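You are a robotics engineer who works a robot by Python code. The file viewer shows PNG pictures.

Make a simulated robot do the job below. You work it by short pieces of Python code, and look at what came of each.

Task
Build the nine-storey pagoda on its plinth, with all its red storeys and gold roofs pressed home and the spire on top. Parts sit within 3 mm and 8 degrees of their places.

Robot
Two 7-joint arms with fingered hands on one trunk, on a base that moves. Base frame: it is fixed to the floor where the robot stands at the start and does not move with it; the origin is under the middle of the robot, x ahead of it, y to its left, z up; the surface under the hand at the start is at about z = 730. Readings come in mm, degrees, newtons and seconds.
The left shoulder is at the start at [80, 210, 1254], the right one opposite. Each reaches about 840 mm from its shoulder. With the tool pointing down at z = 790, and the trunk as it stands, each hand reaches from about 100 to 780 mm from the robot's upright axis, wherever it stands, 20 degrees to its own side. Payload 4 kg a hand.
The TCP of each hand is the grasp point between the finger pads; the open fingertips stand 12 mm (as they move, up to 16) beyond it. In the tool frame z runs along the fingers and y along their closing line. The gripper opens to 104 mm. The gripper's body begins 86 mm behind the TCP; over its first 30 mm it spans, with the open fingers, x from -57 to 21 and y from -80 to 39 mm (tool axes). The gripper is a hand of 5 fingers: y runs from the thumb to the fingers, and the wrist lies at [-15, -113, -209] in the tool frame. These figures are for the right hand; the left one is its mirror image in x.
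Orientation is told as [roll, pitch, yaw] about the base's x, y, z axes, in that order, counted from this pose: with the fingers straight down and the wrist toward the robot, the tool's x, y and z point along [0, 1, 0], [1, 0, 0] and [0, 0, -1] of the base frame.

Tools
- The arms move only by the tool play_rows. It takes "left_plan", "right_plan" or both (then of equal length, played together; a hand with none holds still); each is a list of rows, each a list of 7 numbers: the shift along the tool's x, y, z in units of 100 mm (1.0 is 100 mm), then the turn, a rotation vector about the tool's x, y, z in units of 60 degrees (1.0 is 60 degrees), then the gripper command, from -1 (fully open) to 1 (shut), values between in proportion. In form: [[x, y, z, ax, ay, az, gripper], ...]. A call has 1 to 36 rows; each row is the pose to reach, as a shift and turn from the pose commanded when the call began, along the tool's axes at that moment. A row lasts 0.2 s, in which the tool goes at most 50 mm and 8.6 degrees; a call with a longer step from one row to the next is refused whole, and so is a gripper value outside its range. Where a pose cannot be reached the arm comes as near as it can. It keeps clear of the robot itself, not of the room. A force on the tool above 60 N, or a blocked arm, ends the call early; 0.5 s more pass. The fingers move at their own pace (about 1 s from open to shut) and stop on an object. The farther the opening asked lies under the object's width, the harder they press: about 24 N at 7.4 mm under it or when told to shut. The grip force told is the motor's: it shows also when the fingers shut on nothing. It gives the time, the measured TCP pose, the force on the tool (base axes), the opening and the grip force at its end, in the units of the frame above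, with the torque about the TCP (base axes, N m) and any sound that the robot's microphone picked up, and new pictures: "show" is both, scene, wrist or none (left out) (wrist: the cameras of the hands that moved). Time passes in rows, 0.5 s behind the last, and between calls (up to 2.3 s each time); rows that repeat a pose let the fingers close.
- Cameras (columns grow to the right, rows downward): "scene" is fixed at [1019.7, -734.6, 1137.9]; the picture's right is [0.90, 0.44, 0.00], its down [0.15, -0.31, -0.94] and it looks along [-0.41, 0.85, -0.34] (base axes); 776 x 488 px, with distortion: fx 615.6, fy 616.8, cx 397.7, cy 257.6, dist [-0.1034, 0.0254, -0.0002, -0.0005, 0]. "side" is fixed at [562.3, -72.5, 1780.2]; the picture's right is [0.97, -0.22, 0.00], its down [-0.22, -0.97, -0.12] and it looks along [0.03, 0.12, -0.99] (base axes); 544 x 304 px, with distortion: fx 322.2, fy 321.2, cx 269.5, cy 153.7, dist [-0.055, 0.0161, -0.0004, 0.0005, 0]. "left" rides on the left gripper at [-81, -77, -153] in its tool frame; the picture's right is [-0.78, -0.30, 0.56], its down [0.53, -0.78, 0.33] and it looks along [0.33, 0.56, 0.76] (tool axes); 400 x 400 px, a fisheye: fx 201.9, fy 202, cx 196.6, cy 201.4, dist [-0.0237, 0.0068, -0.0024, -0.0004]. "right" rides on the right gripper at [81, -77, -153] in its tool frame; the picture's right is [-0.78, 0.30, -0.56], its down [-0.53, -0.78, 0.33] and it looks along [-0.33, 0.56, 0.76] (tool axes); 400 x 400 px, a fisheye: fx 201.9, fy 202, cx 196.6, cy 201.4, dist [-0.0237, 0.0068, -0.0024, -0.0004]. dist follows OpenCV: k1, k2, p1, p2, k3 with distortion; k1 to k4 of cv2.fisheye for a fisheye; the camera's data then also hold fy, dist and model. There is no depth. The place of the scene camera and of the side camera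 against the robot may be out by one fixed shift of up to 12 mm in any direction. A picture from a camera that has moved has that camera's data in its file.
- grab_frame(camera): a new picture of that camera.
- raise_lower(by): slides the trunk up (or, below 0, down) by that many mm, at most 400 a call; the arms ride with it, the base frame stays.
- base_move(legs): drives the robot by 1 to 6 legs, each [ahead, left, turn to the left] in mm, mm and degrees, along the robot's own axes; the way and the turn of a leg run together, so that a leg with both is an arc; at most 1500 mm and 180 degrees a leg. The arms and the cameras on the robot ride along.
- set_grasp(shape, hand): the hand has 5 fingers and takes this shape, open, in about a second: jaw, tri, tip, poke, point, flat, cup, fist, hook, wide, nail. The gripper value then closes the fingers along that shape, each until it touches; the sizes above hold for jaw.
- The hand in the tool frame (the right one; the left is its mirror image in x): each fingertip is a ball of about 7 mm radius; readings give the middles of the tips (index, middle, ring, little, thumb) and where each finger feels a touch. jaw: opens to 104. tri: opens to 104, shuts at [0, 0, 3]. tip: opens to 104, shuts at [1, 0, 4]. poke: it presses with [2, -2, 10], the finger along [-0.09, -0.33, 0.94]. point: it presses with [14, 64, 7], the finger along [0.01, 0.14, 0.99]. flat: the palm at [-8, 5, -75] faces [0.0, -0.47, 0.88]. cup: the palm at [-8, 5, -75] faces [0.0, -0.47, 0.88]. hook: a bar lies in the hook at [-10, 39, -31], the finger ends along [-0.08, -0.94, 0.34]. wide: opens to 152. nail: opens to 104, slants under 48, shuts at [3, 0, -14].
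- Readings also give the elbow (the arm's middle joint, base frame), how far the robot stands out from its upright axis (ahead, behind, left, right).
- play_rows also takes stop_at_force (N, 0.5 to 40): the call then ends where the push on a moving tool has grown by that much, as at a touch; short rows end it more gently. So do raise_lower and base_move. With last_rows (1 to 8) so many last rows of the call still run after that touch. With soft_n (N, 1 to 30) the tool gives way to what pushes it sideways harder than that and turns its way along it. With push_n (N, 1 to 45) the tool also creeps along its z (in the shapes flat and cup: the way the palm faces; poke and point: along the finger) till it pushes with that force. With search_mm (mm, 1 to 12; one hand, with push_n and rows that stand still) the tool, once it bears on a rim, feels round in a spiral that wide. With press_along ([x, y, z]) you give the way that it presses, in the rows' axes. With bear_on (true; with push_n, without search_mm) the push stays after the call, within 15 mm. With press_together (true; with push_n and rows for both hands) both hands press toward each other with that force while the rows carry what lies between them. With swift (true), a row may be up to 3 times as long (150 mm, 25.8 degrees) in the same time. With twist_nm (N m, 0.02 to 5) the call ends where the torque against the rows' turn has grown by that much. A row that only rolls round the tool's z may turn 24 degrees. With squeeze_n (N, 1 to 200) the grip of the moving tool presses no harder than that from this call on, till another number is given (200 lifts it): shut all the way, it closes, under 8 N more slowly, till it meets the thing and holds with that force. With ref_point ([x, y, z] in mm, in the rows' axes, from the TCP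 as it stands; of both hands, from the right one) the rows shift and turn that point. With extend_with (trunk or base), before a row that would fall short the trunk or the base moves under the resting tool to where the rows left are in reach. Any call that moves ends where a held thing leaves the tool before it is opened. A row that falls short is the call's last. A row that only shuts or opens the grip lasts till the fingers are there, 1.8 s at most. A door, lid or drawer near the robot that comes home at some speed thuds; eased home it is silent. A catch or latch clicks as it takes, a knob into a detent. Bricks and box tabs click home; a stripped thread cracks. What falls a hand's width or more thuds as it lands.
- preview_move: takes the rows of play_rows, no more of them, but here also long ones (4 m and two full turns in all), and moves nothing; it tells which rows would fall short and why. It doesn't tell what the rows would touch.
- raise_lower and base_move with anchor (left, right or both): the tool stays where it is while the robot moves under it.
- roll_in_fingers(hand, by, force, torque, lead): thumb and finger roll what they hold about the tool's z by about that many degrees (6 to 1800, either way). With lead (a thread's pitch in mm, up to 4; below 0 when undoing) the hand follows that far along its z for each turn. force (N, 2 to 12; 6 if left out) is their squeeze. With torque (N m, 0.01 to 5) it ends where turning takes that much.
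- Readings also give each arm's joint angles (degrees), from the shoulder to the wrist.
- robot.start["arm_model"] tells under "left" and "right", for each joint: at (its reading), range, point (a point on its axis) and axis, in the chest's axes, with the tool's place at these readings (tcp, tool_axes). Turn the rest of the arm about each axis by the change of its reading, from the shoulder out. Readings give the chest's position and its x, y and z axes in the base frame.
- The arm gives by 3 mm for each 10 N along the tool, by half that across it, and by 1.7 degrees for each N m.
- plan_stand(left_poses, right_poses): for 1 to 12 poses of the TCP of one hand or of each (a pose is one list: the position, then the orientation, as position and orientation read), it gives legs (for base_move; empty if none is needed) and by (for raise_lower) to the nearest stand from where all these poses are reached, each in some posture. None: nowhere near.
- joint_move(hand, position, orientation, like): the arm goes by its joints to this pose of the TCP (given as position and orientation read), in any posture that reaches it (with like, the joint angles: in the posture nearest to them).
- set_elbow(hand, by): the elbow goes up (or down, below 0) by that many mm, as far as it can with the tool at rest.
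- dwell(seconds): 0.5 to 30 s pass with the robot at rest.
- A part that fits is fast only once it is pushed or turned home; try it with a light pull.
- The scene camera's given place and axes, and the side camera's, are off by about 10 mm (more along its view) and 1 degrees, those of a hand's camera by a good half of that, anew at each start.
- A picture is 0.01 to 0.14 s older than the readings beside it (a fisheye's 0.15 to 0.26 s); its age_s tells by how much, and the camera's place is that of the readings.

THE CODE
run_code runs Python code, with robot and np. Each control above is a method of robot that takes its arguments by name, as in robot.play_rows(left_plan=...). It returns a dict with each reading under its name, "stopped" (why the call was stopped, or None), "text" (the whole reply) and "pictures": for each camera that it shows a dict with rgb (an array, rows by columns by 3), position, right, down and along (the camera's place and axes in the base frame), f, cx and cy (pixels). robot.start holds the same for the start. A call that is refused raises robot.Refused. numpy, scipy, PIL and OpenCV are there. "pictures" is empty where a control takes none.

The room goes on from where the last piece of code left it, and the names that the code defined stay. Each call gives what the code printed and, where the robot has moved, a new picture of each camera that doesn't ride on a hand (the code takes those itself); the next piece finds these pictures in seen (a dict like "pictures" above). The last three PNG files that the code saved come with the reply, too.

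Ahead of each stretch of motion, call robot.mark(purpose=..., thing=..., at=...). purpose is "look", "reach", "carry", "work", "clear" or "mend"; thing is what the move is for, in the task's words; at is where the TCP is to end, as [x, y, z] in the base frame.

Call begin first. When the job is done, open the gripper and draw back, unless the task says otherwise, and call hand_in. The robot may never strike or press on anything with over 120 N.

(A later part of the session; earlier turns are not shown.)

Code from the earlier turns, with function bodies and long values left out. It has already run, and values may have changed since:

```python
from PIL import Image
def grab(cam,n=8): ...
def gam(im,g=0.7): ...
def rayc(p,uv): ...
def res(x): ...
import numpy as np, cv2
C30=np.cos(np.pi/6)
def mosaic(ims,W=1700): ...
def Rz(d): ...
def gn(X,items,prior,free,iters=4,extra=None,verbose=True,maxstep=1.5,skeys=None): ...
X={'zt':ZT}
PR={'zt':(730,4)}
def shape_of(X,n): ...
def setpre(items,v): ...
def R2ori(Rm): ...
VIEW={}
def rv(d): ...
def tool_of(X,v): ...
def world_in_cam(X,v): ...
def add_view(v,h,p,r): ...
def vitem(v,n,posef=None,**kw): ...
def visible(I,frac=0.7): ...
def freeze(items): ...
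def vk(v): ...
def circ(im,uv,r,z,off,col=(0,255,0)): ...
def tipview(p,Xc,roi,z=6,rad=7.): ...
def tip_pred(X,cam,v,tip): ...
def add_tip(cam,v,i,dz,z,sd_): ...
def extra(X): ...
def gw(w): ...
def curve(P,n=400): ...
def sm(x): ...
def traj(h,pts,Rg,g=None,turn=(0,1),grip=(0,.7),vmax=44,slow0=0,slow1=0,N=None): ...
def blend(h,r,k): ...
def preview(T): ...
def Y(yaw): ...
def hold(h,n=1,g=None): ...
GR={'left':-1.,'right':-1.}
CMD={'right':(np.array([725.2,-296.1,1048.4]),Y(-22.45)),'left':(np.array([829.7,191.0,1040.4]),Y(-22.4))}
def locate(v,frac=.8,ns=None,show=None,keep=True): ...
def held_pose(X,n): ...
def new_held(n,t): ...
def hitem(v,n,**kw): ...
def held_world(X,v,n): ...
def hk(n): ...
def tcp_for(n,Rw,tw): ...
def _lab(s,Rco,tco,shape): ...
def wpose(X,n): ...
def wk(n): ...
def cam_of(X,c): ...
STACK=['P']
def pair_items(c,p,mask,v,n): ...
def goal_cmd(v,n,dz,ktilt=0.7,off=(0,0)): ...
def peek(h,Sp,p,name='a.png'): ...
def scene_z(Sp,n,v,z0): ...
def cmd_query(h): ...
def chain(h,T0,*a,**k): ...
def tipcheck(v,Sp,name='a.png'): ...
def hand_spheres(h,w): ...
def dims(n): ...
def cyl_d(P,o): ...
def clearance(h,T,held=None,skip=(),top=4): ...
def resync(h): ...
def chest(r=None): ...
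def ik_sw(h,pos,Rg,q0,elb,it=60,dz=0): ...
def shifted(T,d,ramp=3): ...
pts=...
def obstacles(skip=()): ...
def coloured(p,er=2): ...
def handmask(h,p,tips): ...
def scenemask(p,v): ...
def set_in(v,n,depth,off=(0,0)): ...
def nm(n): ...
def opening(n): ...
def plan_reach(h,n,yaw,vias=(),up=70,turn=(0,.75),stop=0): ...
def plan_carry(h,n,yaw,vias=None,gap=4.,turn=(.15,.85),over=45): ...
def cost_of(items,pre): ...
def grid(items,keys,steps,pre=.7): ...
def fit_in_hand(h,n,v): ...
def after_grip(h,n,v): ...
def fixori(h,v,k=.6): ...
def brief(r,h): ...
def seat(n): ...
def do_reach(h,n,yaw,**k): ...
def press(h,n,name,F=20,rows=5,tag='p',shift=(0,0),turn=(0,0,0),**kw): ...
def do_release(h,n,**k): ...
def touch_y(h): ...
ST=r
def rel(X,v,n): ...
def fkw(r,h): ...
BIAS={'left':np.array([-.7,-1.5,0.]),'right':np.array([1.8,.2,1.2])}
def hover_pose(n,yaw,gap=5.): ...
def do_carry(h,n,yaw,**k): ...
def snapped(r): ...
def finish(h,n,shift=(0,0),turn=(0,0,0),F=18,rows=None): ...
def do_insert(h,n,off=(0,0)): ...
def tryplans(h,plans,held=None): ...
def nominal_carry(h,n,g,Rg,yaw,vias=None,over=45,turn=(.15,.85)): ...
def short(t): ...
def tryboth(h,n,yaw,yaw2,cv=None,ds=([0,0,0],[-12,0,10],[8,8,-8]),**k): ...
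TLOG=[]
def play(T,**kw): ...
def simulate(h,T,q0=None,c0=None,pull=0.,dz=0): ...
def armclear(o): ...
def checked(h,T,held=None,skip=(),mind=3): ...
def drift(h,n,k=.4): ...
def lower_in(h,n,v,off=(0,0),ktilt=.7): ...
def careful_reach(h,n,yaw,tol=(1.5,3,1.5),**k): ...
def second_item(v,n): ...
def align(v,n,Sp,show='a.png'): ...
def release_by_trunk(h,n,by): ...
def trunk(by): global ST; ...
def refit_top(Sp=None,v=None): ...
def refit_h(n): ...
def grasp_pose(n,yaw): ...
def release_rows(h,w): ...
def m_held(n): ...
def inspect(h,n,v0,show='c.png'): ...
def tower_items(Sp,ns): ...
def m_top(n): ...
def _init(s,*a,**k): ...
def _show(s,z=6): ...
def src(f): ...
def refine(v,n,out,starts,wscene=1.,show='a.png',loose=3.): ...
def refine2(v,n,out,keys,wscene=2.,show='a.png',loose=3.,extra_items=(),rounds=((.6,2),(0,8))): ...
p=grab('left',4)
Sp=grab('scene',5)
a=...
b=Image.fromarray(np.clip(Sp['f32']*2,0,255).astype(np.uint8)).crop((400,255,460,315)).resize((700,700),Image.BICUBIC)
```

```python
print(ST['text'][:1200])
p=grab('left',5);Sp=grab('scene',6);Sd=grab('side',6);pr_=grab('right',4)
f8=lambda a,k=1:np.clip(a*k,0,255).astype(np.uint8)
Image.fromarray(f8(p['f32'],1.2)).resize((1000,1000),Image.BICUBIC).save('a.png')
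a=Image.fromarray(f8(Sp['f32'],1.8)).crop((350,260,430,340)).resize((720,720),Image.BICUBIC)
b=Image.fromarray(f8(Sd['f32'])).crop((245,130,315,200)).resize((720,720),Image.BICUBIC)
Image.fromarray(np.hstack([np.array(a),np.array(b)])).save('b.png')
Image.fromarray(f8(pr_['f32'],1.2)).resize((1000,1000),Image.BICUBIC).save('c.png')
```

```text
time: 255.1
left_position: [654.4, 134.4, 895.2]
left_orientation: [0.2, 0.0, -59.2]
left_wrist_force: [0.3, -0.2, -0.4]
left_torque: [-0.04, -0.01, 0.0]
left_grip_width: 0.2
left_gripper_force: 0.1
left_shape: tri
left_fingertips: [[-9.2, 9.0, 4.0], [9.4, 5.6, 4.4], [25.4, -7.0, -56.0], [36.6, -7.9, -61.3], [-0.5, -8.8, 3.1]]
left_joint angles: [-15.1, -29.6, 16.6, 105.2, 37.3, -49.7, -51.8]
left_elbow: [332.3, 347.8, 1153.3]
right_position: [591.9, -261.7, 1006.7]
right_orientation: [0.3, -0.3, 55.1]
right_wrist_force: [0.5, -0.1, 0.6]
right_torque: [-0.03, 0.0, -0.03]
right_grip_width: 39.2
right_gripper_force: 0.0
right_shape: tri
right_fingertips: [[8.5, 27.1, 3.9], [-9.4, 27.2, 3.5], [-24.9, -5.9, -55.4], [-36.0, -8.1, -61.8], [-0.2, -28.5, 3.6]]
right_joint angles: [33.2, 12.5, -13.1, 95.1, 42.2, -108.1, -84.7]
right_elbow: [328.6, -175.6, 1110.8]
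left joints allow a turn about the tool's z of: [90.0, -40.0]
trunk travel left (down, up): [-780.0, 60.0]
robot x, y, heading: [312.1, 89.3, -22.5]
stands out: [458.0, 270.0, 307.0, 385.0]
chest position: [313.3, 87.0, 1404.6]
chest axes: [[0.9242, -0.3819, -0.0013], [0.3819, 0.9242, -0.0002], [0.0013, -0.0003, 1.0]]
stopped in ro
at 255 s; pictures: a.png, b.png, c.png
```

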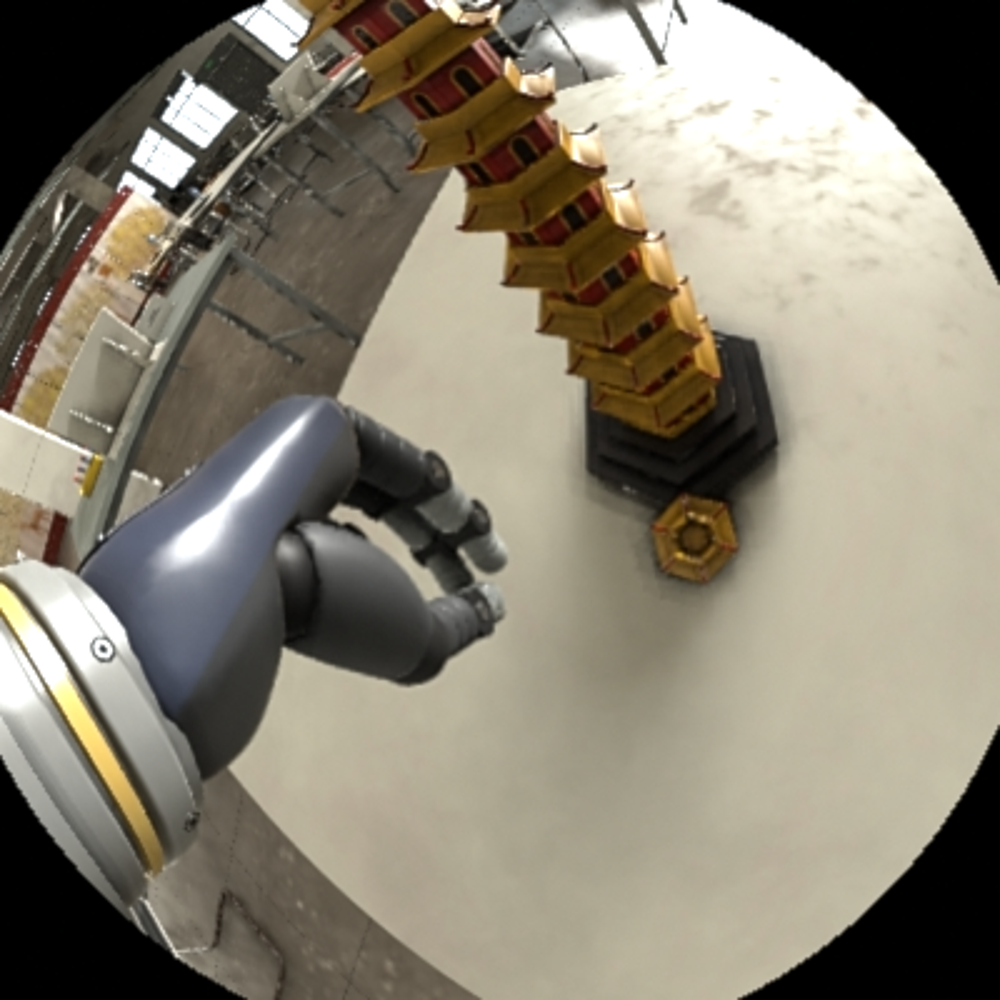

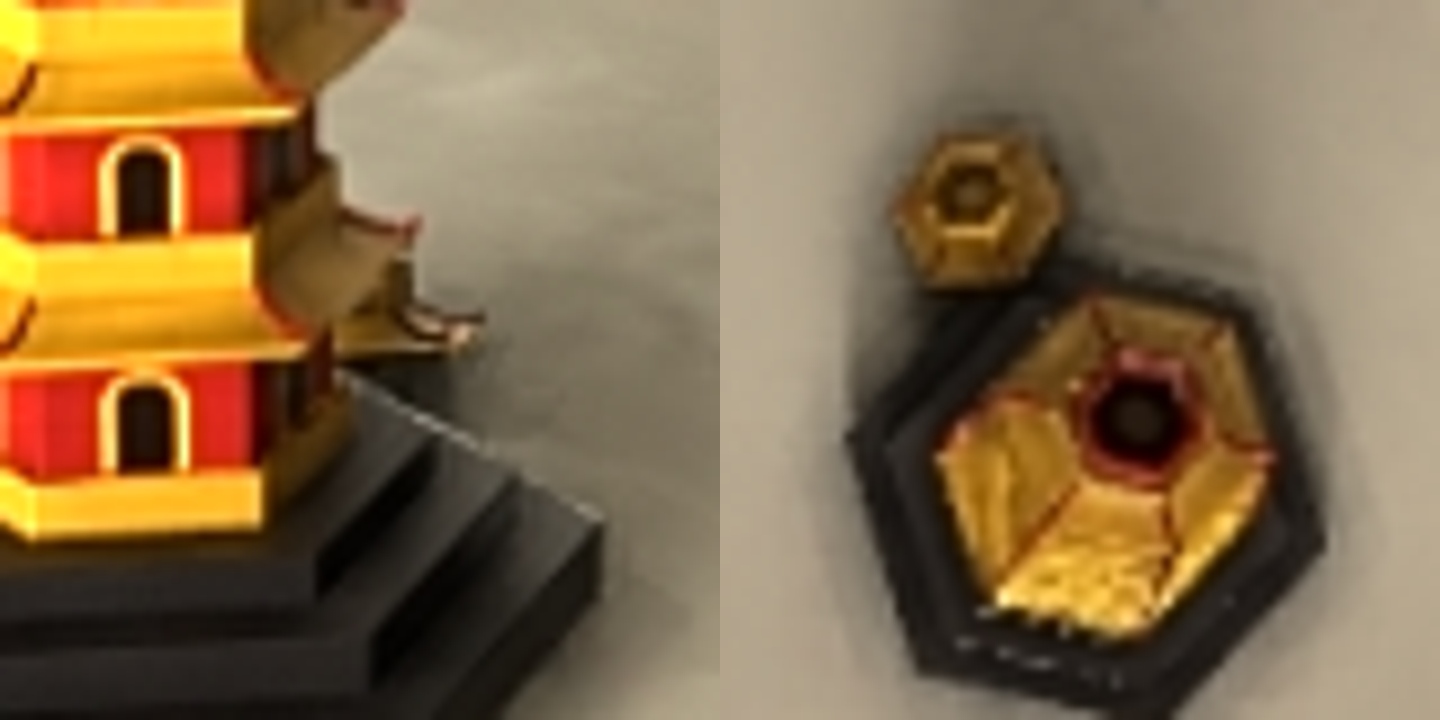

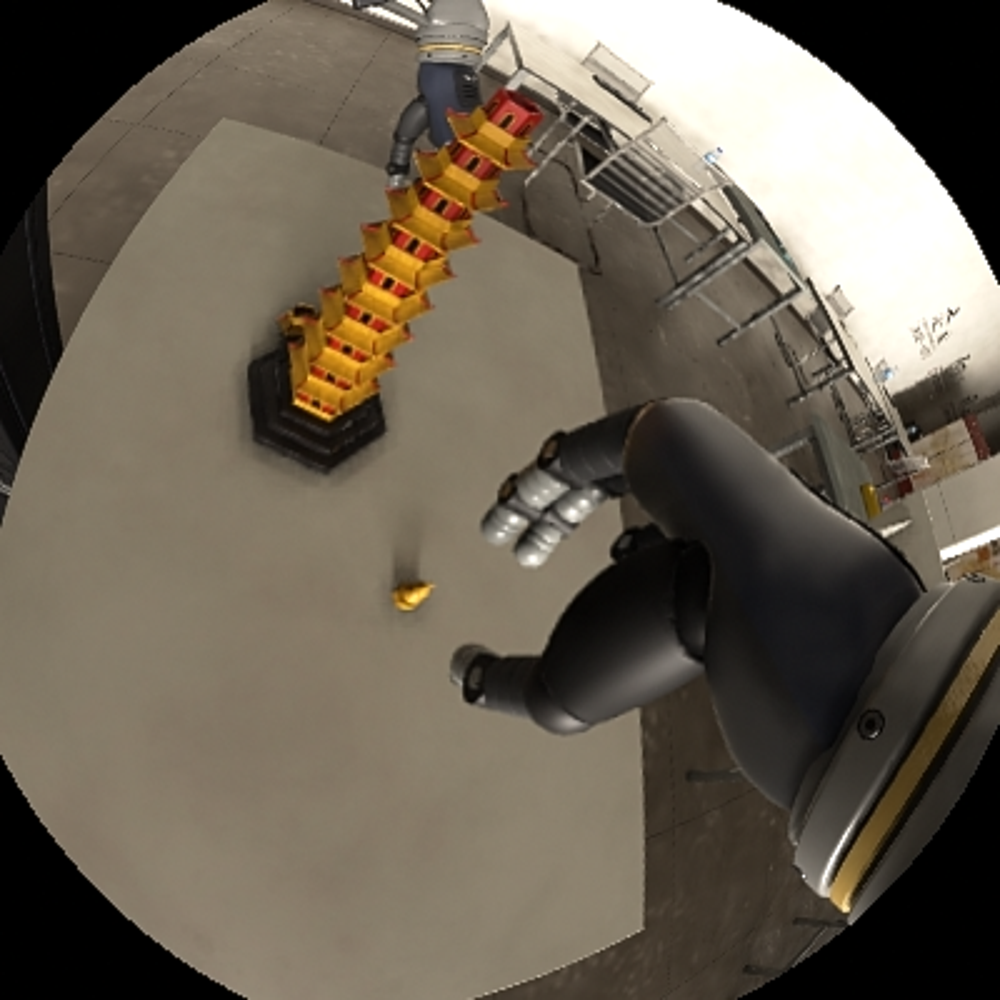

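```python
print([round(X[k],2) for k in wk('S9')],CMD['left'],GR, ST['stopped'])
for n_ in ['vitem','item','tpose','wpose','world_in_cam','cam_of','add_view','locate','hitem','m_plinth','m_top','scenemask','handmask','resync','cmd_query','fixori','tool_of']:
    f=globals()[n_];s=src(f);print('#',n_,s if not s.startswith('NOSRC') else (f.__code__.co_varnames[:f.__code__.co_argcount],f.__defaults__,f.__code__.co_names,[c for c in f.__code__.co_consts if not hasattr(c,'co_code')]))
print({k:round(X[k],2) for k in X if k.startswith('P') and k[1] in ':.'}, shape_of(X,'R9'))
```

```text
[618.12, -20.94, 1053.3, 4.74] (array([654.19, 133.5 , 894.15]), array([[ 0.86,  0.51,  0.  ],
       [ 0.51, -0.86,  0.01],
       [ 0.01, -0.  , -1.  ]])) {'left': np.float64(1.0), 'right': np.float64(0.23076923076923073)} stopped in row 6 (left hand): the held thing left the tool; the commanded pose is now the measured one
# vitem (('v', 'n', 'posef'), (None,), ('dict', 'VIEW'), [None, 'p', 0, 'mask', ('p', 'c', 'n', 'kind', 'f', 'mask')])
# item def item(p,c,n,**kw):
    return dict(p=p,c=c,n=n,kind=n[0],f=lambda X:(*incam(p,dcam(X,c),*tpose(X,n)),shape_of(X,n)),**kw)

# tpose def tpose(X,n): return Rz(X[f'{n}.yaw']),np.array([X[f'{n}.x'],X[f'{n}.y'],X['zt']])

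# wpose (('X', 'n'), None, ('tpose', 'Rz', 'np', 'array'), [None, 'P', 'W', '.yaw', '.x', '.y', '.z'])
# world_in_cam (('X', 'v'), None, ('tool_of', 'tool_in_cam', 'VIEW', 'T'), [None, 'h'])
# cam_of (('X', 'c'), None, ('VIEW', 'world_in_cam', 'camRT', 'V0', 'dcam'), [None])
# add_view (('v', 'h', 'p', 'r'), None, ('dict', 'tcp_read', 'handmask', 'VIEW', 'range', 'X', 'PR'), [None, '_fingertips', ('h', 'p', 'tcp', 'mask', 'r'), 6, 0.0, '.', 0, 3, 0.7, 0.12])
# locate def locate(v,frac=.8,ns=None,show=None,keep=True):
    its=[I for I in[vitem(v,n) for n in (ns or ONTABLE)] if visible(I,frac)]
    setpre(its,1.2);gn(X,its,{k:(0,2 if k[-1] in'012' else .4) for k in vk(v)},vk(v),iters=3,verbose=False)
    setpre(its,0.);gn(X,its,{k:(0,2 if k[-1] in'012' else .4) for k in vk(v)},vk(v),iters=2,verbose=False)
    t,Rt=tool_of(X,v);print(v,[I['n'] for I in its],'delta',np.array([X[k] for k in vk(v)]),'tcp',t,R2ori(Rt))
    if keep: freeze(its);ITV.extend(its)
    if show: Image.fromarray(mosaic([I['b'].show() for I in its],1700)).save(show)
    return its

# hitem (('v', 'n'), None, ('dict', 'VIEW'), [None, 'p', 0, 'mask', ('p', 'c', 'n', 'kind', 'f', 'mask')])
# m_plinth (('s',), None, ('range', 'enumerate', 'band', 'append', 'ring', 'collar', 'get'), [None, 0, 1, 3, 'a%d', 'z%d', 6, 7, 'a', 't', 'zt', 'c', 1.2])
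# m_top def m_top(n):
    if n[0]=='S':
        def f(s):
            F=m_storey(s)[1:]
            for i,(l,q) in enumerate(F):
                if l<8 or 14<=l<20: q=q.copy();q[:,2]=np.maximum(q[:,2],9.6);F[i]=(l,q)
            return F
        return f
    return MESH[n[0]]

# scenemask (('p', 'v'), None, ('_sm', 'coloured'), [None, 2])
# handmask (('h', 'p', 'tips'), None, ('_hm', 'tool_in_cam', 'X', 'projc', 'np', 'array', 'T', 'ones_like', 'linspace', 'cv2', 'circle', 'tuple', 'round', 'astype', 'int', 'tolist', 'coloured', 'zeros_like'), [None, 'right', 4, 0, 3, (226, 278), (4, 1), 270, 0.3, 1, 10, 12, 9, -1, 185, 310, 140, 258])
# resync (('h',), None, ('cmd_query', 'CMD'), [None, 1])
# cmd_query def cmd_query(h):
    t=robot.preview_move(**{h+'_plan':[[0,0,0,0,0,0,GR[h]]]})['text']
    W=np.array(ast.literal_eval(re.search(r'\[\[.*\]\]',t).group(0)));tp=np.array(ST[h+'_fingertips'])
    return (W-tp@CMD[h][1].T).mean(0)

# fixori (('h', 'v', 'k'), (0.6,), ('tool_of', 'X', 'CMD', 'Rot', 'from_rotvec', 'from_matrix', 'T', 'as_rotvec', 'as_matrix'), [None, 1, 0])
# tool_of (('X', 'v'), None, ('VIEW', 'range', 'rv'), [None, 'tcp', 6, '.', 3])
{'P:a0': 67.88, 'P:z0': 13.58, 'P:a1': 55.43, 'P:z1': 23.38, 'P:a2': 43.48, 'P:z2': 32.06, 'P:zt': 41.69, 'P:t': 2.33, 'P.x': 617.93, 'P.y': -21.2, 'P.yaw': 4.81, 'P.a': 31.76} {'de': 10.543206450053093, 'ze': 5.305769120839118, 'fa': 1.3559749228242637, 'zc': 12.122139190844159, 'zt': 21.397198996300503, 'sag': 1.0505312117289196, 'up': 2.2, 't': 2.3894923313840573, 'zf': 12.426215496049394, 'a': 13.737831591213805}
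at 255 s; pictures: none, as the robot has not moved
```

```python
def part_in(c,X,k):
    Rc,tc=cam_of(X,c);R_,t_=wpose(X,k);return Rc@R_,Rc@t_+tc,m_top(k)(shape_of(X,k))
def titem(c,pic,n,mask=None,up=3):
    i=STACK.index(n)
    def f(X):
        Rc,tc=cam_of(X,c);R_,t_=wpose(X,n);return Rc@R_,Rc@t_+tc,shape_of(X,n)
    return dict(p=pic,c=c,n=n,kind=n[0],mesh=m_top(n),mask=mask,f=f,ctx=lambda X:([part_in(c,X,k) for k in STACK[max(0,i-2):i]],[part_in(c,X,k) for k in STACK[i+1:i+1+up]]),pre=0)
FK=[f'F.{j}' for j in range(6)]
def fpose(X): return rv([X['F.3'],X['F.4'],0])@Rz(X['F.5']),np.array([X['F.0'],X['F.1'],X['F.2']])
def fitem(c,pic,mask=None,behind=('P',),front=()):
    def f(X):
        Rc,tc=cam_of(X,c);R_,t_=fpose(X);return Rc@R_,Rc@t_+tc,shape_of(X,'R9')
    return dict(p=pic,c=c,n='R9',kind='R',mesh=m_held('R9'),mask=mask,f=f,ctx=lambda X:([part_in(c,X,k) for k in behind],[part_in(c,X,k) for k in front]),pre=0)
add_view('f1','left',p,ST)
TI=[titem('f1',p,n,VIEW['f1']['mask']) for n in('P','R1','R2','R3','R4','R5')]
pr={k:(0,1.5 if k[-1] in'012' else .3) for k in vk('f1')}
for pre,it in((1.2,3),(0,4)):
    setpre(TI,pre);gn(X,TI,pr,vk('f1'),iters=it,verbose=False)
print([round(X[k],2) for k in vk('f1')],tool_of(X,'f1')[0],R2ori(tool_of(X,'f1')[1]),[round(I['b'].cost/I['b'].cost0,2) for I in TI])
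Image.fromarray(mosaic([I['b'].show() for I in TI],1900)).save('a.png')
# rough start for the roof
Rc,tc=cam_of(X,'f1');d=Rc.T@np.ravel(rayc(p,np.array([[696/2.5-.5,540/2.5-.5]])));o=-Rc.T@tc
print(o+d*(742-o[2])/d[2])
```

```text
[-1.15, -1.26, 1.01, -0.21, -0.35, 0.22] [653.19 134.39 893.4 ] [ -0.18  -0.22 -59.42] [0.72, 0.55, 0.66, 0.6, 0.54, 0.52]
[604.11  76.33 742.  ]
at 255 s; pictures: a.png
```

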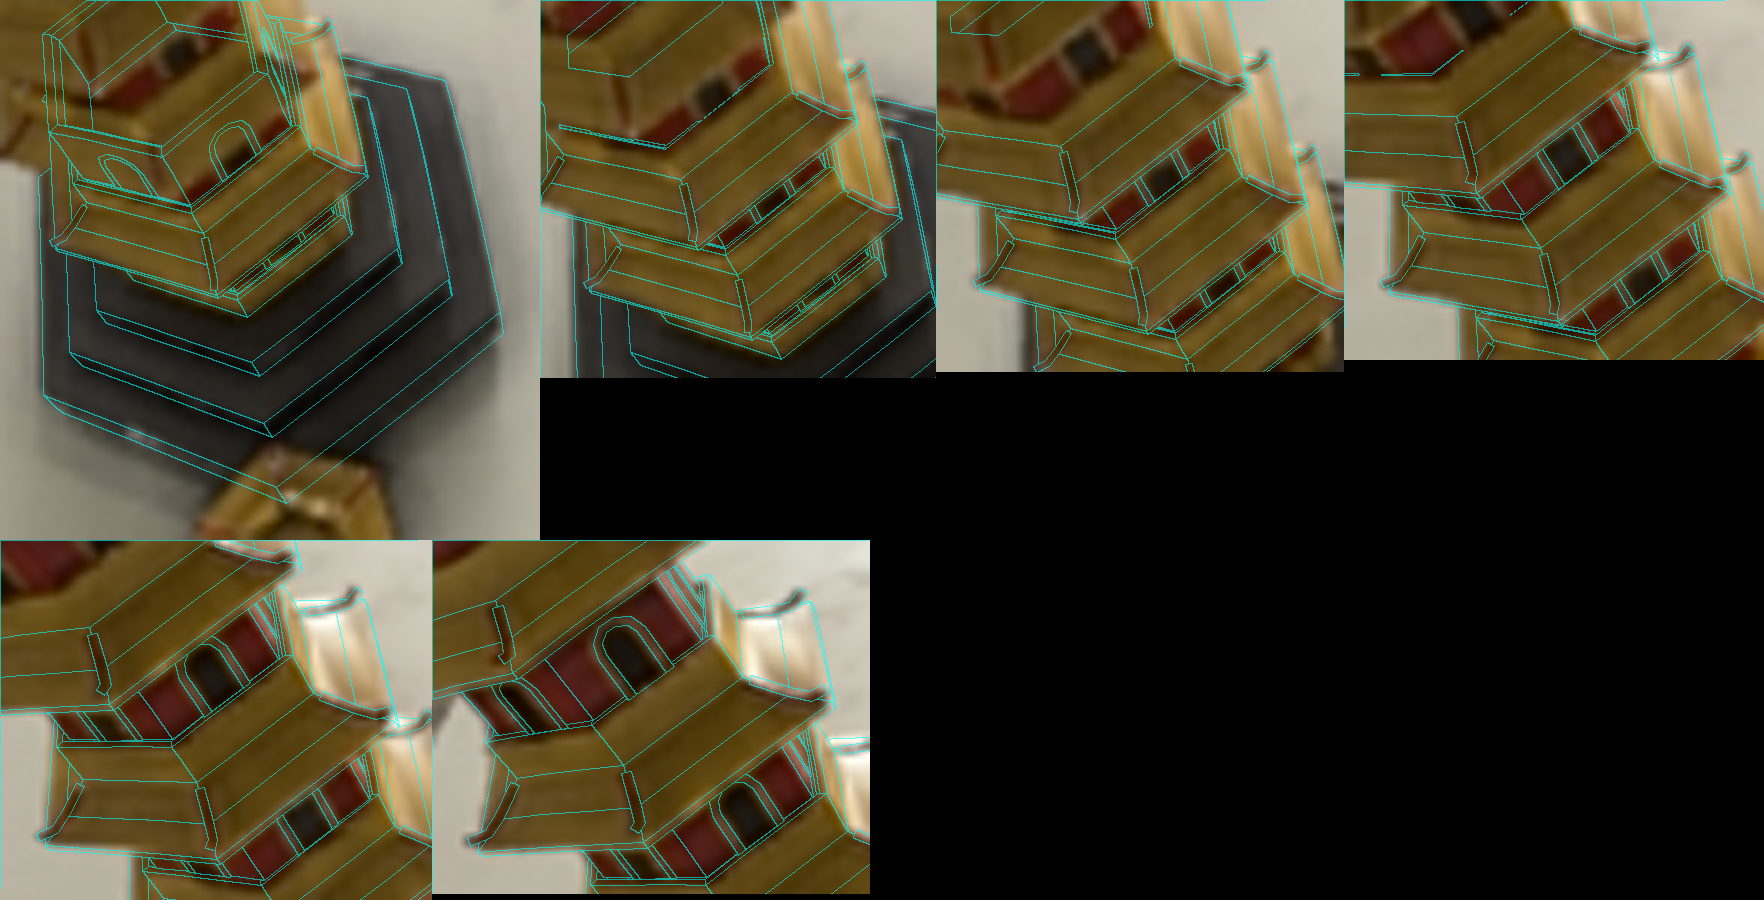

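```python
freeze(TI)
FI=[fitem('f1',p,VIEW['f1']['mask']),fitem('side',Sd),fitem('scene',Sp,behind=(),front=('P','S1','R1','S2','R2'))]
best=[]
for yaw in(-15,0,15,30):
  for tilt in(-18,-28):
    for k,v_ in zip(FK,[605,74,737,tilt,-5,yaw]): X[k]=float(v_)
    prF={k:(X[k],s_) for k,s_ in zip(FK,[6,6,4,12,12,20])}
    try:
        for pre,it in((1.5,4),(.7,3),(0,4)):
            setpre(FI,pre);gn(X,FI,prF,FK,iters=it,verbose=False,maxstep=3)
        cs=[I['b'].cost/I['b'].cost0 for I in FI];print(yaw,tilt,np.round(cs,3),np.array([X[k] for k in FK]));best.append((sum(cs),[X[k] for k in FK],[I['b'].show() for I in FI]))
    except Exception as e: print('err',e)
c,x,ims=min(best,key=lambda b:b[0]);X.update(dict(zip(FK,x)));m=mosaic(ims,900);Image.fromarray(m).resize((2*m.shape[1],2*m.shape[0]),Image.BICUBIC).save('a.png')
```

```text
-15 -18 [0.57 0.36 0.26] [605.36  72.83 738.1  -20.33  -6.15  11.51]
-15 -28 [0.63 0.37 0.26] [605.97  72.51 735.85 -18.74  -8.42   8.18]
0 -18 [0.57 0.33 0.26] [605.64  72.63 736.68 -18.89  -7.82  13.82]
0 -28 [0.56 0.36 0.26] [605.76  72.48 737.12 -21.13  -8.72  12.89]
15 -18 [0.56 0.34 0.26] [605.85  72.58 736.14 -18.24  -8.39  14.46]
15 -28 [0.57 0.34 0.27] [605.85  72.19 736.55 -21.71  -8.38  13.9 ]
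30 -18 [0.56 0.34 0.26] [605.81  72.66 736.42 -18.35  -8.57  14.65]
30 -28 [0.56 0.36 0.26] [605.24  73.14 738.76 -20.83  -7.44  13.66]
at 255 s; pictures: a.png
```

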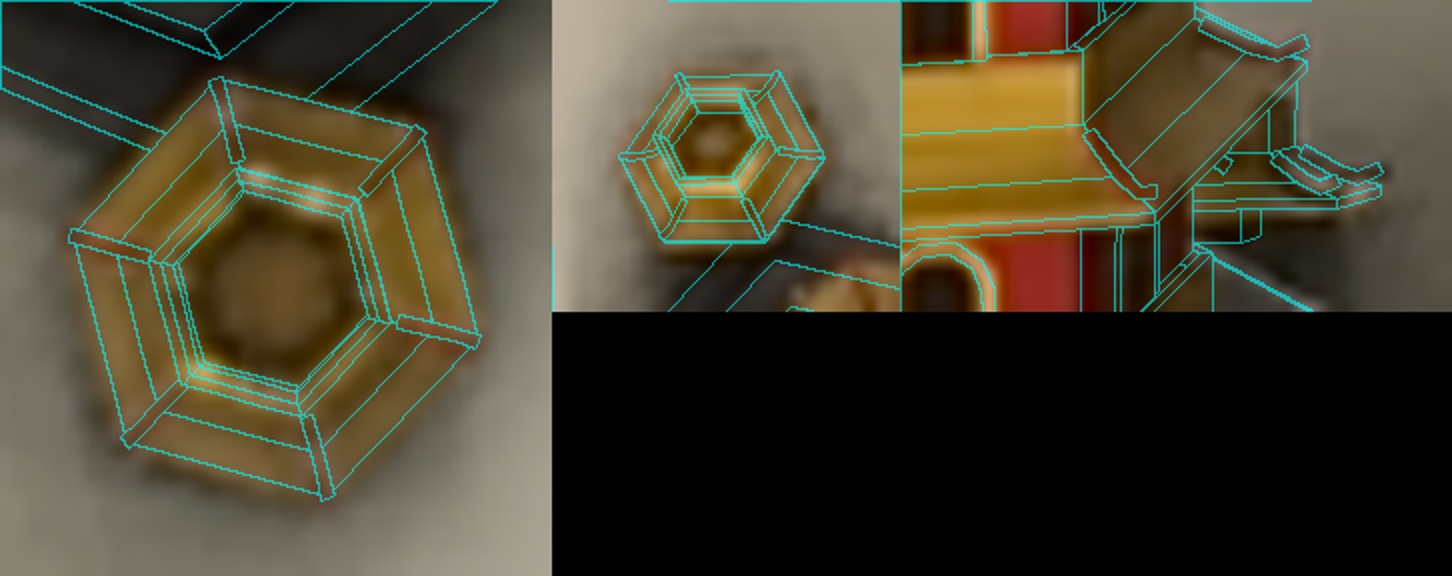

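```python
print([(v,VIEW[v]['h']) for v in VIEW][-30:])
old=[v for v in('aS8','gS8','hS8','aS9','hS9','hR8') if v in VIEW]
OI=[]
for v in old:
    I=vitem(v,'R9')
    if visible(I,.8): OI.append(I)
print([I['c'] for I in OI])
for k in vk('aR9'): X[k]=0.
AI=vitem('aR9','R9');AP=titem('aR9',VIEW['aR9']['p'],'P',VIEW['aR9']['mask']);AT=[titem('aR9',VIEW['aR9']['p'],n,VIEW['aR9']['mask']) for n in('R1','R2')]
AT=[I for I in [AP]+AT if visible(I,.5)];print([I['n'] for I in AT])
keys=['R9.de','R9.ze','R9.up','R9.a','R9.x','R9.y','R9.yaw']+vk('aR9')+FK
pr={'R9.de':(-.7,.8),'R9.ze':(.9,.5),'R9.up':(-.3,.5),'R9.a':(13.7,.3),'R9.x':(X['R9.x'],.5),'R9.y':(X['R9.y'],.5),'R9.yaw':(X['R9.yaw'],1.)}
pr.update({k:(0,.8 if k[-1] in'012' else .15) for k in vk('aR9')});pr.update({k:(X[k],s_) for k,s_ in zip(FK,[6,6,4,12,12,20])});pr['F.2']=(735,1.5)
X['R9.de']=-.7
al=OI+[AI]+AT+FI
for pre,it in((.7,3),(0,7)):
    setpre(al,pre);gn(X,al,pr,keys,iters=it,verbose=False,maxstep=2)
    print({k:round(X[k],2) for k in keys},np.round([I['b'].cost/I['b'].cost0 for I in al],2))
print(tool_of(X,'aR9')[0])
Image.fromarray(mosaic([I['b'].show() for I in al],1700)).save('a.png')
```

```text
[('sS776', 'right'), ('pS7', 'right'), ('cS7', 'right'), ('aR7', 'left'), ('gR7', 'left'), ('hR7', 'left'), ('pR7', 'left'), ('cR7', 'left'), ('aS8', 'left'), ('gS8', 'left'), ('hS8', 'left'), ('sS889', 'left'), ('sS890', 'left'), ('pS8', 'left'), ('cS8', 'left'), ('aR8', 'left'), ('gR8', 'left'), ('hR8', 'left'), ('pR8', 'left'), ('cR8', 'left'), ('aS9', 'left'), ('gS9', 'left'), ('hS9', 'left'), ('sS9102', 'left'), ('pS9', 'left'), ('cS9', 'left'), ('aR9', 'left'), ('gR9', 'left'), ('hR9', 'left'), ('f1', 'left')]
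['aS8', 'gS8', 'hS8', 'aS9', 'hS9', 'hR8']
['P', 'R1', 'R2']
{'R9.de': -0.14, 'R9.ze': 0.6, 'R9.up': -0.08, 'R9.a': 13.58, 'R9.x': 649.55, 'R9.y': 143.57, 'R9.yaw': 1.34, 'aR9.0': -0.05, 'aR9.1': -0.75, 'aR9.2': -0.06, 'aR9.3': -0.05, 'aR9.4': -0.37, 'aR9.5': 0.25, 'F.0': 605.58, 'F.1': 73.5, 'F.2': 735.06, 'F.3': -12.44, 'F.4': -5.92, 'F.5': 13.84} [0.37 0.36 0.43 0.39 0.5  0.48 0.47 0.49 0.37 0.37 0.56 0.23 0.12]
{'R9.de': -0.41, 'R9.ze': 1.01, 'R9.up': -0.03, 'R9.a': 13.53, 'R9.x': 649.76, 'R9.y': 143.5, 'R9.yaw': 1.15, 'aR9.0': 0.1, 'aR9.1': -0.85, 'aR9.2': -0.31, 'aR9.3': -0.11, 'aR9.4': -0.31, 'aR9.5': 0.3, 'F.0': 606.28, 'F.1': 72.32, 'F.2': 734.07, 'F.3': -18.58, 'F.4': -8.82, 'F.5': 14.04} [0.43 0.43 0.5  0.44 0.57 0.53 0.55 0.59 0.51 0.48 0.56 0.31 0.25]
[651.94 145.49 750.54]
at 255 s; pictures: a.png
```

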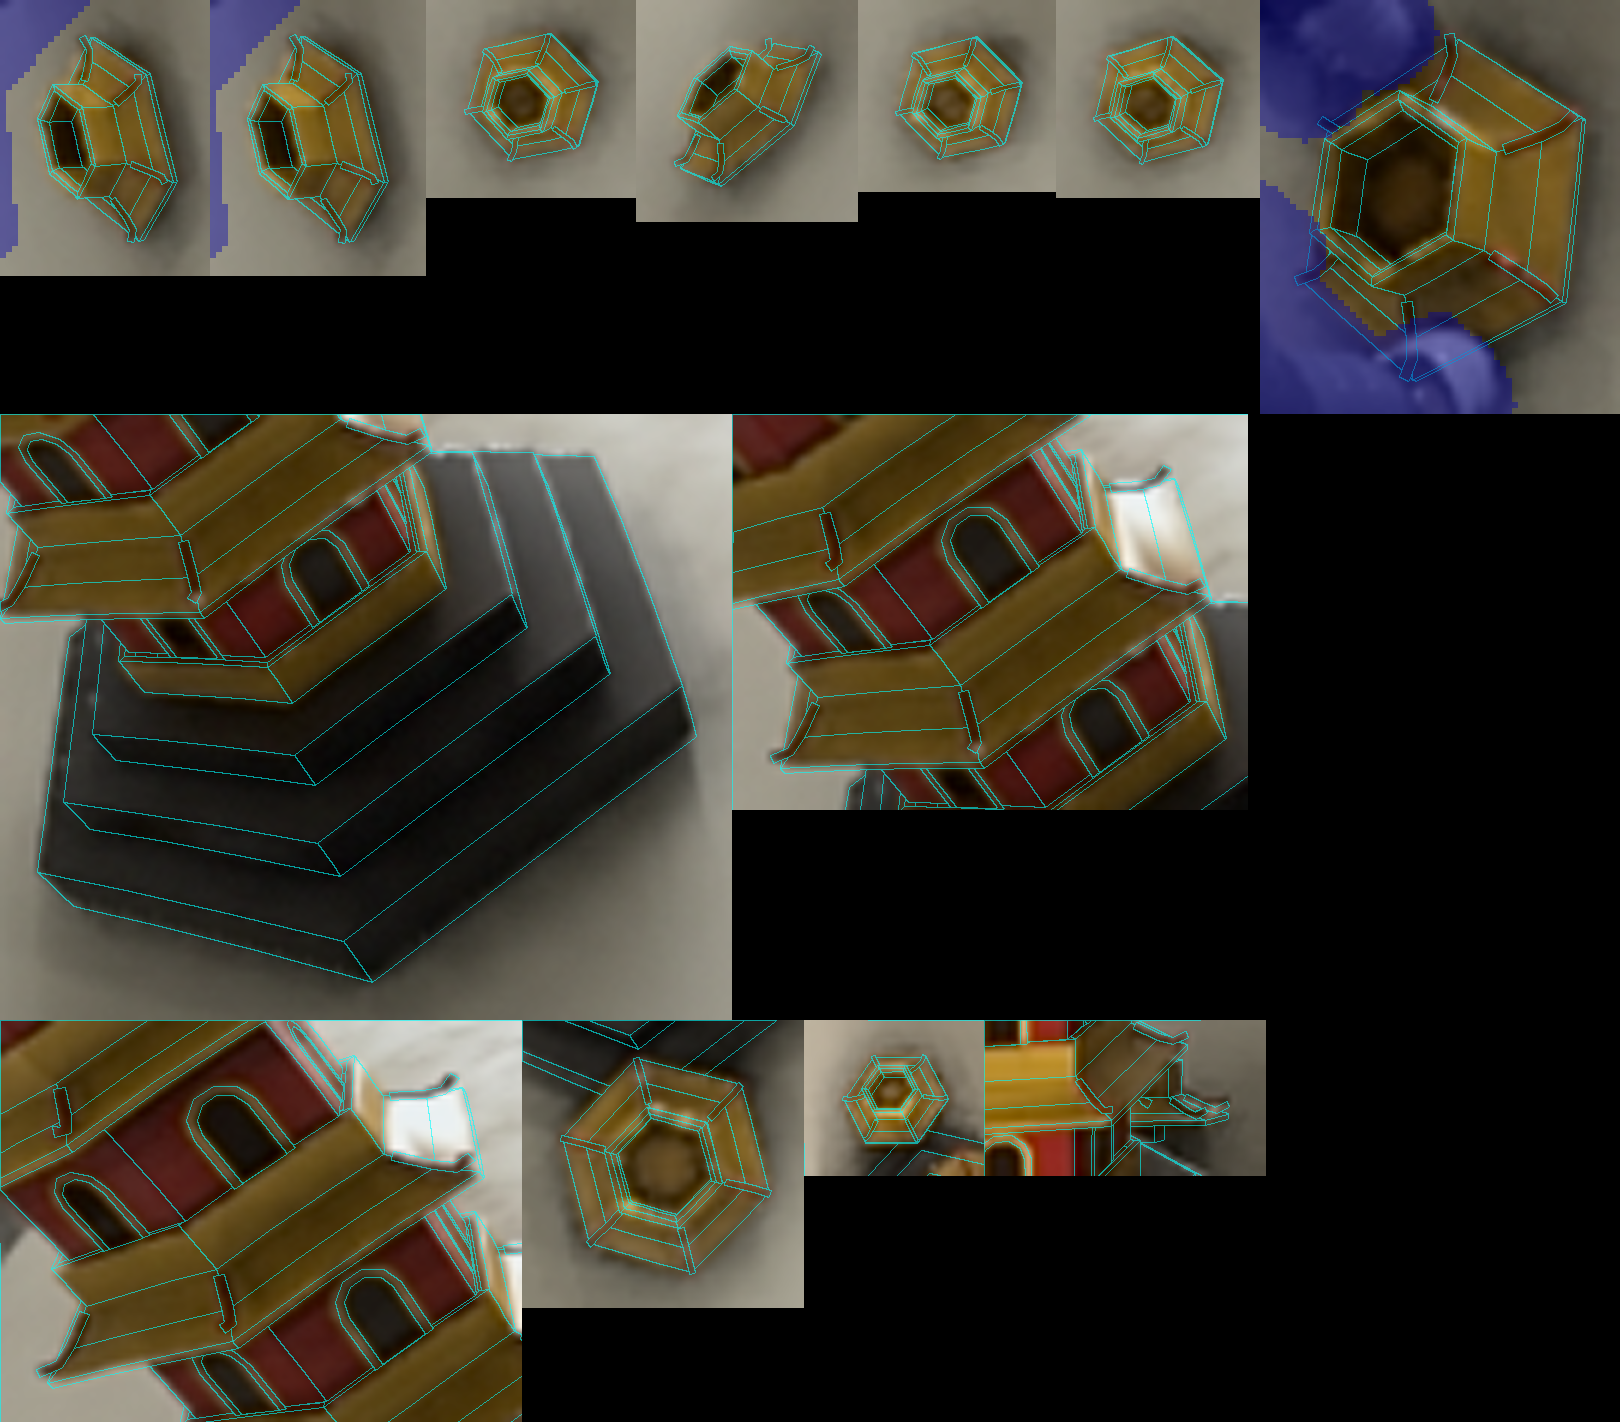

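```python
for q,s_ in(('de',.2),('ze',.2),('up',.2),('a',.1)): PR['R9.'+q]=(X['R9.'+q],s_)
XF={k:X[k] for k in FK};R9old={k:X['R9.'+k] for k in('x','y','yaw')}
X['R9.x'],X['R9.y'],X['R9.yaw']=X['F.0'],X['F.1'],X['F.5']
Rf,tf=fpose(X);ax=Rf[:,2];print(tf,ax)
# resting check: lowest point of the model and its gap to the plinth's corner
pts=np.vstack([q for l,q in m_held('R9')(shape_of(X,'R9'))])@Rf.T+tf;print('lowest',pts[:,2].min(),X['zt'])
cor=np.array([X['P.x'],X['P.y'],X['zt']+X['P:z0']])+Rz(X['P.yaw'])@[0,X['P:a0']/C30,0];print('corner in the roof frame',Rf.T@(cor-tf))
def regrip_plan(k,depth=21.8,w=43):
    Rg=Rf@Y(60*k);g=tf+ax*depth-Rg@[0,-1.8,0]-BIAS['left']
    T=traj('left',[g+ax*75,g+ax*35,g],Rg,gw(w),turn=(0,.65),grip=(0,.6),slow1=1) 
    return T,g,Rg
for k in(-1,-2):
    T,g,Rg=regrip_plan(k);print(k,g,R2ori(Rg),len(T),[short(preview({'left':shifted(T,d)})) for d in([0,0,0],[-12,0,10],[8,8,-8])],clearance('left',T,skip=('R9',)))
    o=simulate('left',T);print(o[-1][0].round(),armclear(o));print(np.array([t[0] for t in T]).round(0).tolist())
    sp=hand_spheres('left',43)
    print(type(sp), np.array(sp).round(0).tolist() if not isinstance(sp,tuple) else [np.round(s,0).tolist() for s in sp])
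```

```text
[606.28  72.32 734.07] [-0.15  0.32  0.94]
Traceback (most recent call last):
  File "code140", line 6, in <module>
    pts=np.vstack([q for l,q in m_held('R9')(shape_of(X,'R9'))])@Rf.T+tf;print('lowest',pts[:,2].min(),X['zt'])
        ~~~~~~~~~^^^^^^^^^^^^^^^^^^^^^^^^^^^^^^^^^^^^^^^^^^^^^^^
ValueError: setting an array element with a sequence. The requested array has an inhomogeneous shape after 1 dimensions. The detected shape was (3,) + inhomogeneous part.
at 255 s; pictures: none, as the robot has not moved
```

```python
L=m_held('R9')(shape_of(X,'R9'));print([type(l[1]) for l in L][:3],set(type(l[1]) for l in L), [l for l in L if not isinstance(l[1],np.ndarray)][:1])
pts=np.vstack([l[1] for l in L if isinstance(l[1],np.ndarray) and l[1].ndim==2])@Rf.T+tf;print('lowest',pts[:,2].min(),X['zt'])
cor=np.array([X['P.x'],X['P.y'],X['zt']+X['P:z0']])+Rz(X['P.yaw'])@[0,X['P:a0']/C30,0];print('corner in the roof frame',Rf.T@(cor-tf))
def regrip_plan(k,depth=21.8,w=43):
    Rg=Rf@Y(60*k);g=tf+ax*depth-Rg@[0,-1.8,0]-BIAS['left']
    T=traj('left',[g+ax*75,g+ax*35,g],Rg,gw(w),turn=(0,.65),grip=(0,.6),slow1=1) 
    return T,g,Rg
for k in(-1,-2):
    T,g,Rg=regrip_plan(k);print(k,g,R2ori(Rg),len(T),[short(preview({'left':shifted(T,d)})) for d in([0,0,0],[-12,0,10],[8,8,-8])],clearance('left',T,skip=('R9',)))
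    o=simulate('left',T);print(o[-1][0].round(),armclear(o));print(np.array([t[0] for t in T]).round(0).tolist())
sp=hand_spheres('left',43)
print(sp)
```

```text
[<class 'numpy.ndarray'>, <class 'numpy.ndarray'>, <class 'numpy.ndarray'>] {<class 'numpy.ndarray'>, <class 'tuple'>} [(19, ('line', array([[25.06, 14.47,  9.24],
       [22.18, 12.8 ,  7.71],
       [19.29, 11.14,  8.75],
       [14.53,  8.39, 11.32]]), 1.5))]
lowest 729.0795283250916 730.214299805965
corner in the roof frame [  1.66 -18.53   3.44]
-1 [603.41  78.85 754.88] [ -6.84 -19.44 -44.78] 7 ['ok', 'ok', 'ok'] [('plinth', (-7.8, 7, 'sph0')), ('tower', (12.6, 7, 'sph3')), ('T', (254.6, 7, 'sph3')), ('other hand', (298.4, 4, ''))]
[   6.  -25.   -2.   61.  118.  -31. -135.] 167
[[644.0, 128.0, 882.0], [629.0, 120.0, 863.0], [617.0, 112.0, 844.0], [606.0, 102.0, 820.0], [600.0, 89.0, 785.0], [602.0, 82.0, 764.0], [603.0, 79.0, 755.0]]
-2 [601.67  78.39 754.75] [  13.92  -15.29 -107.84] 10 ['ok', 'ok', 'ok'] [('plinth', (-8.8, 10, 'sph1')), ('tower', (9.1, 10, 'sph4')), ('T', (255.2, 10, 'sph4')), ('other hand', (290.4, 6, ''))]
[ -34.  -15.   31.   58.   82.  -55. -140.] 160
[[644.0, 128.0, 883.0], [635.0, 124.0, 872.0], [628.0, 119.0, 862.0], [622.0, 115.0, 853.0], [616.0, 111.0, 843.0], [610.0, 107.0, 832.0], [604.0, 101.0, 818.0], [599.0, 90.0, 788.0], [600.0, 82.0, 764.0], [602.0, 78.0, 755.0]]
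[[  -9.    29.5    4.     7.5]
 [   9.    29.5    4.     7.5]
 [  -0.   -29.5    3.5    7.5]
 [  -9.    41.5  -14.     9. ]
 [   9.    41.5  -14.     9. ]
 [  -0.    43.5  -40.    18. ]
 [  -0.   -35.5  -22.    10. ]
 [  -0.   -42.   -62.    20. ]
 [  28.     5.   -28.    10. ]
 [  42.    -2.   -38.    10. ]
 [  35.    25.   -60.    20. ]
 [  15.    -5.   -95.    45. ]
 [  15.   -50.  -130.    45. ]
 [  15.   -85.  -170.    45. ]
 [  15.  -113.  -209.    60. ]
 [ -81.   -77.  -153.    30. ]
 [ -45.   -88.  -165.    18. ]]
at 255 s; pictures: scene, side
```

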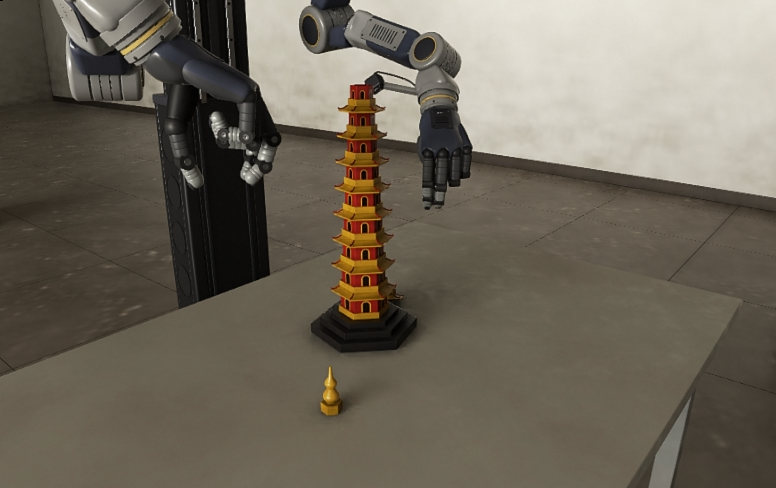

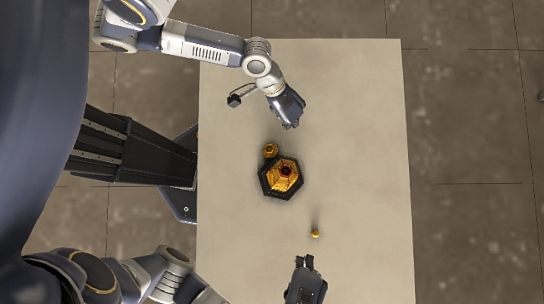

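```python
X['F.3']*=.94;X['F.4']*=.94;X['F.2']+=.3
Rf,tf=fpose(X);ax=Rf[:,2]
def plinth_gap(pos,R_,w):
    out=[]
    for s in hand_spheres('left',w)[:6]:
        c=Rz(-X['P.yaw'])@(pos+R_@s[:3]-[X['P.x'],X['P.y'],X['zt']]);rad=max(c[:2]@[np.cos(t),np.sin(t)] for t in np.radians(np.arange(6)*60))
        out.append(min(np.hypot(max(rad-X[f'P:a{i}'],0),max(c[2]-X[f'P:z{i}'],0))-s[3] for i in range(3)))
    return np.round(out,1)
T,g,Rg=regrip_plan(-1);print(plinth_gap(g,Rg,43))
T=traj('left',[g+ax*75,g+ax*35,g+ax*10],Rg,gw(43),turn=(0,.65),grip=(0,.6),slow1=1)
print(len(T),short(preview({'left':T})),clearance('left',T,skip=('R9',)))
robot.mark(purpose='mend',thing=nm('R9'),at=g.round(1).tolist())
r=play({'left':T+T[-1:]*2});p2=grab('left',4);add_view('f2','left',p2,r)
Image.fromarray(f8(p2['f32'],1.4)).resize((1000,1000),Image.BICUBIC).save('a.png')
```

```text
[ 5.4 13.9 41.  20.8 28.9 38.6]
6 ok [('plinth', (1.5, 6, 'sph0')), ('tower', (14.5, 6, 'sph3')), ('T', (256.8, 6, 'sph3')), ('other hand', (296.8, 3, ''))]
left t 257.1 pos [603.6, 81.9, 765.3] ori [-6.5, -18.3, -44.8] F [-0.3, -0.7, -0.5] w 39.6 gf 0.0   
   elbow [ 315.  290. 1150.] q [   9.  -28.   -2.   66.  111.  -30. -129.] chest 1404.5
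at 257 s; pictures: scene, side, a.png
```

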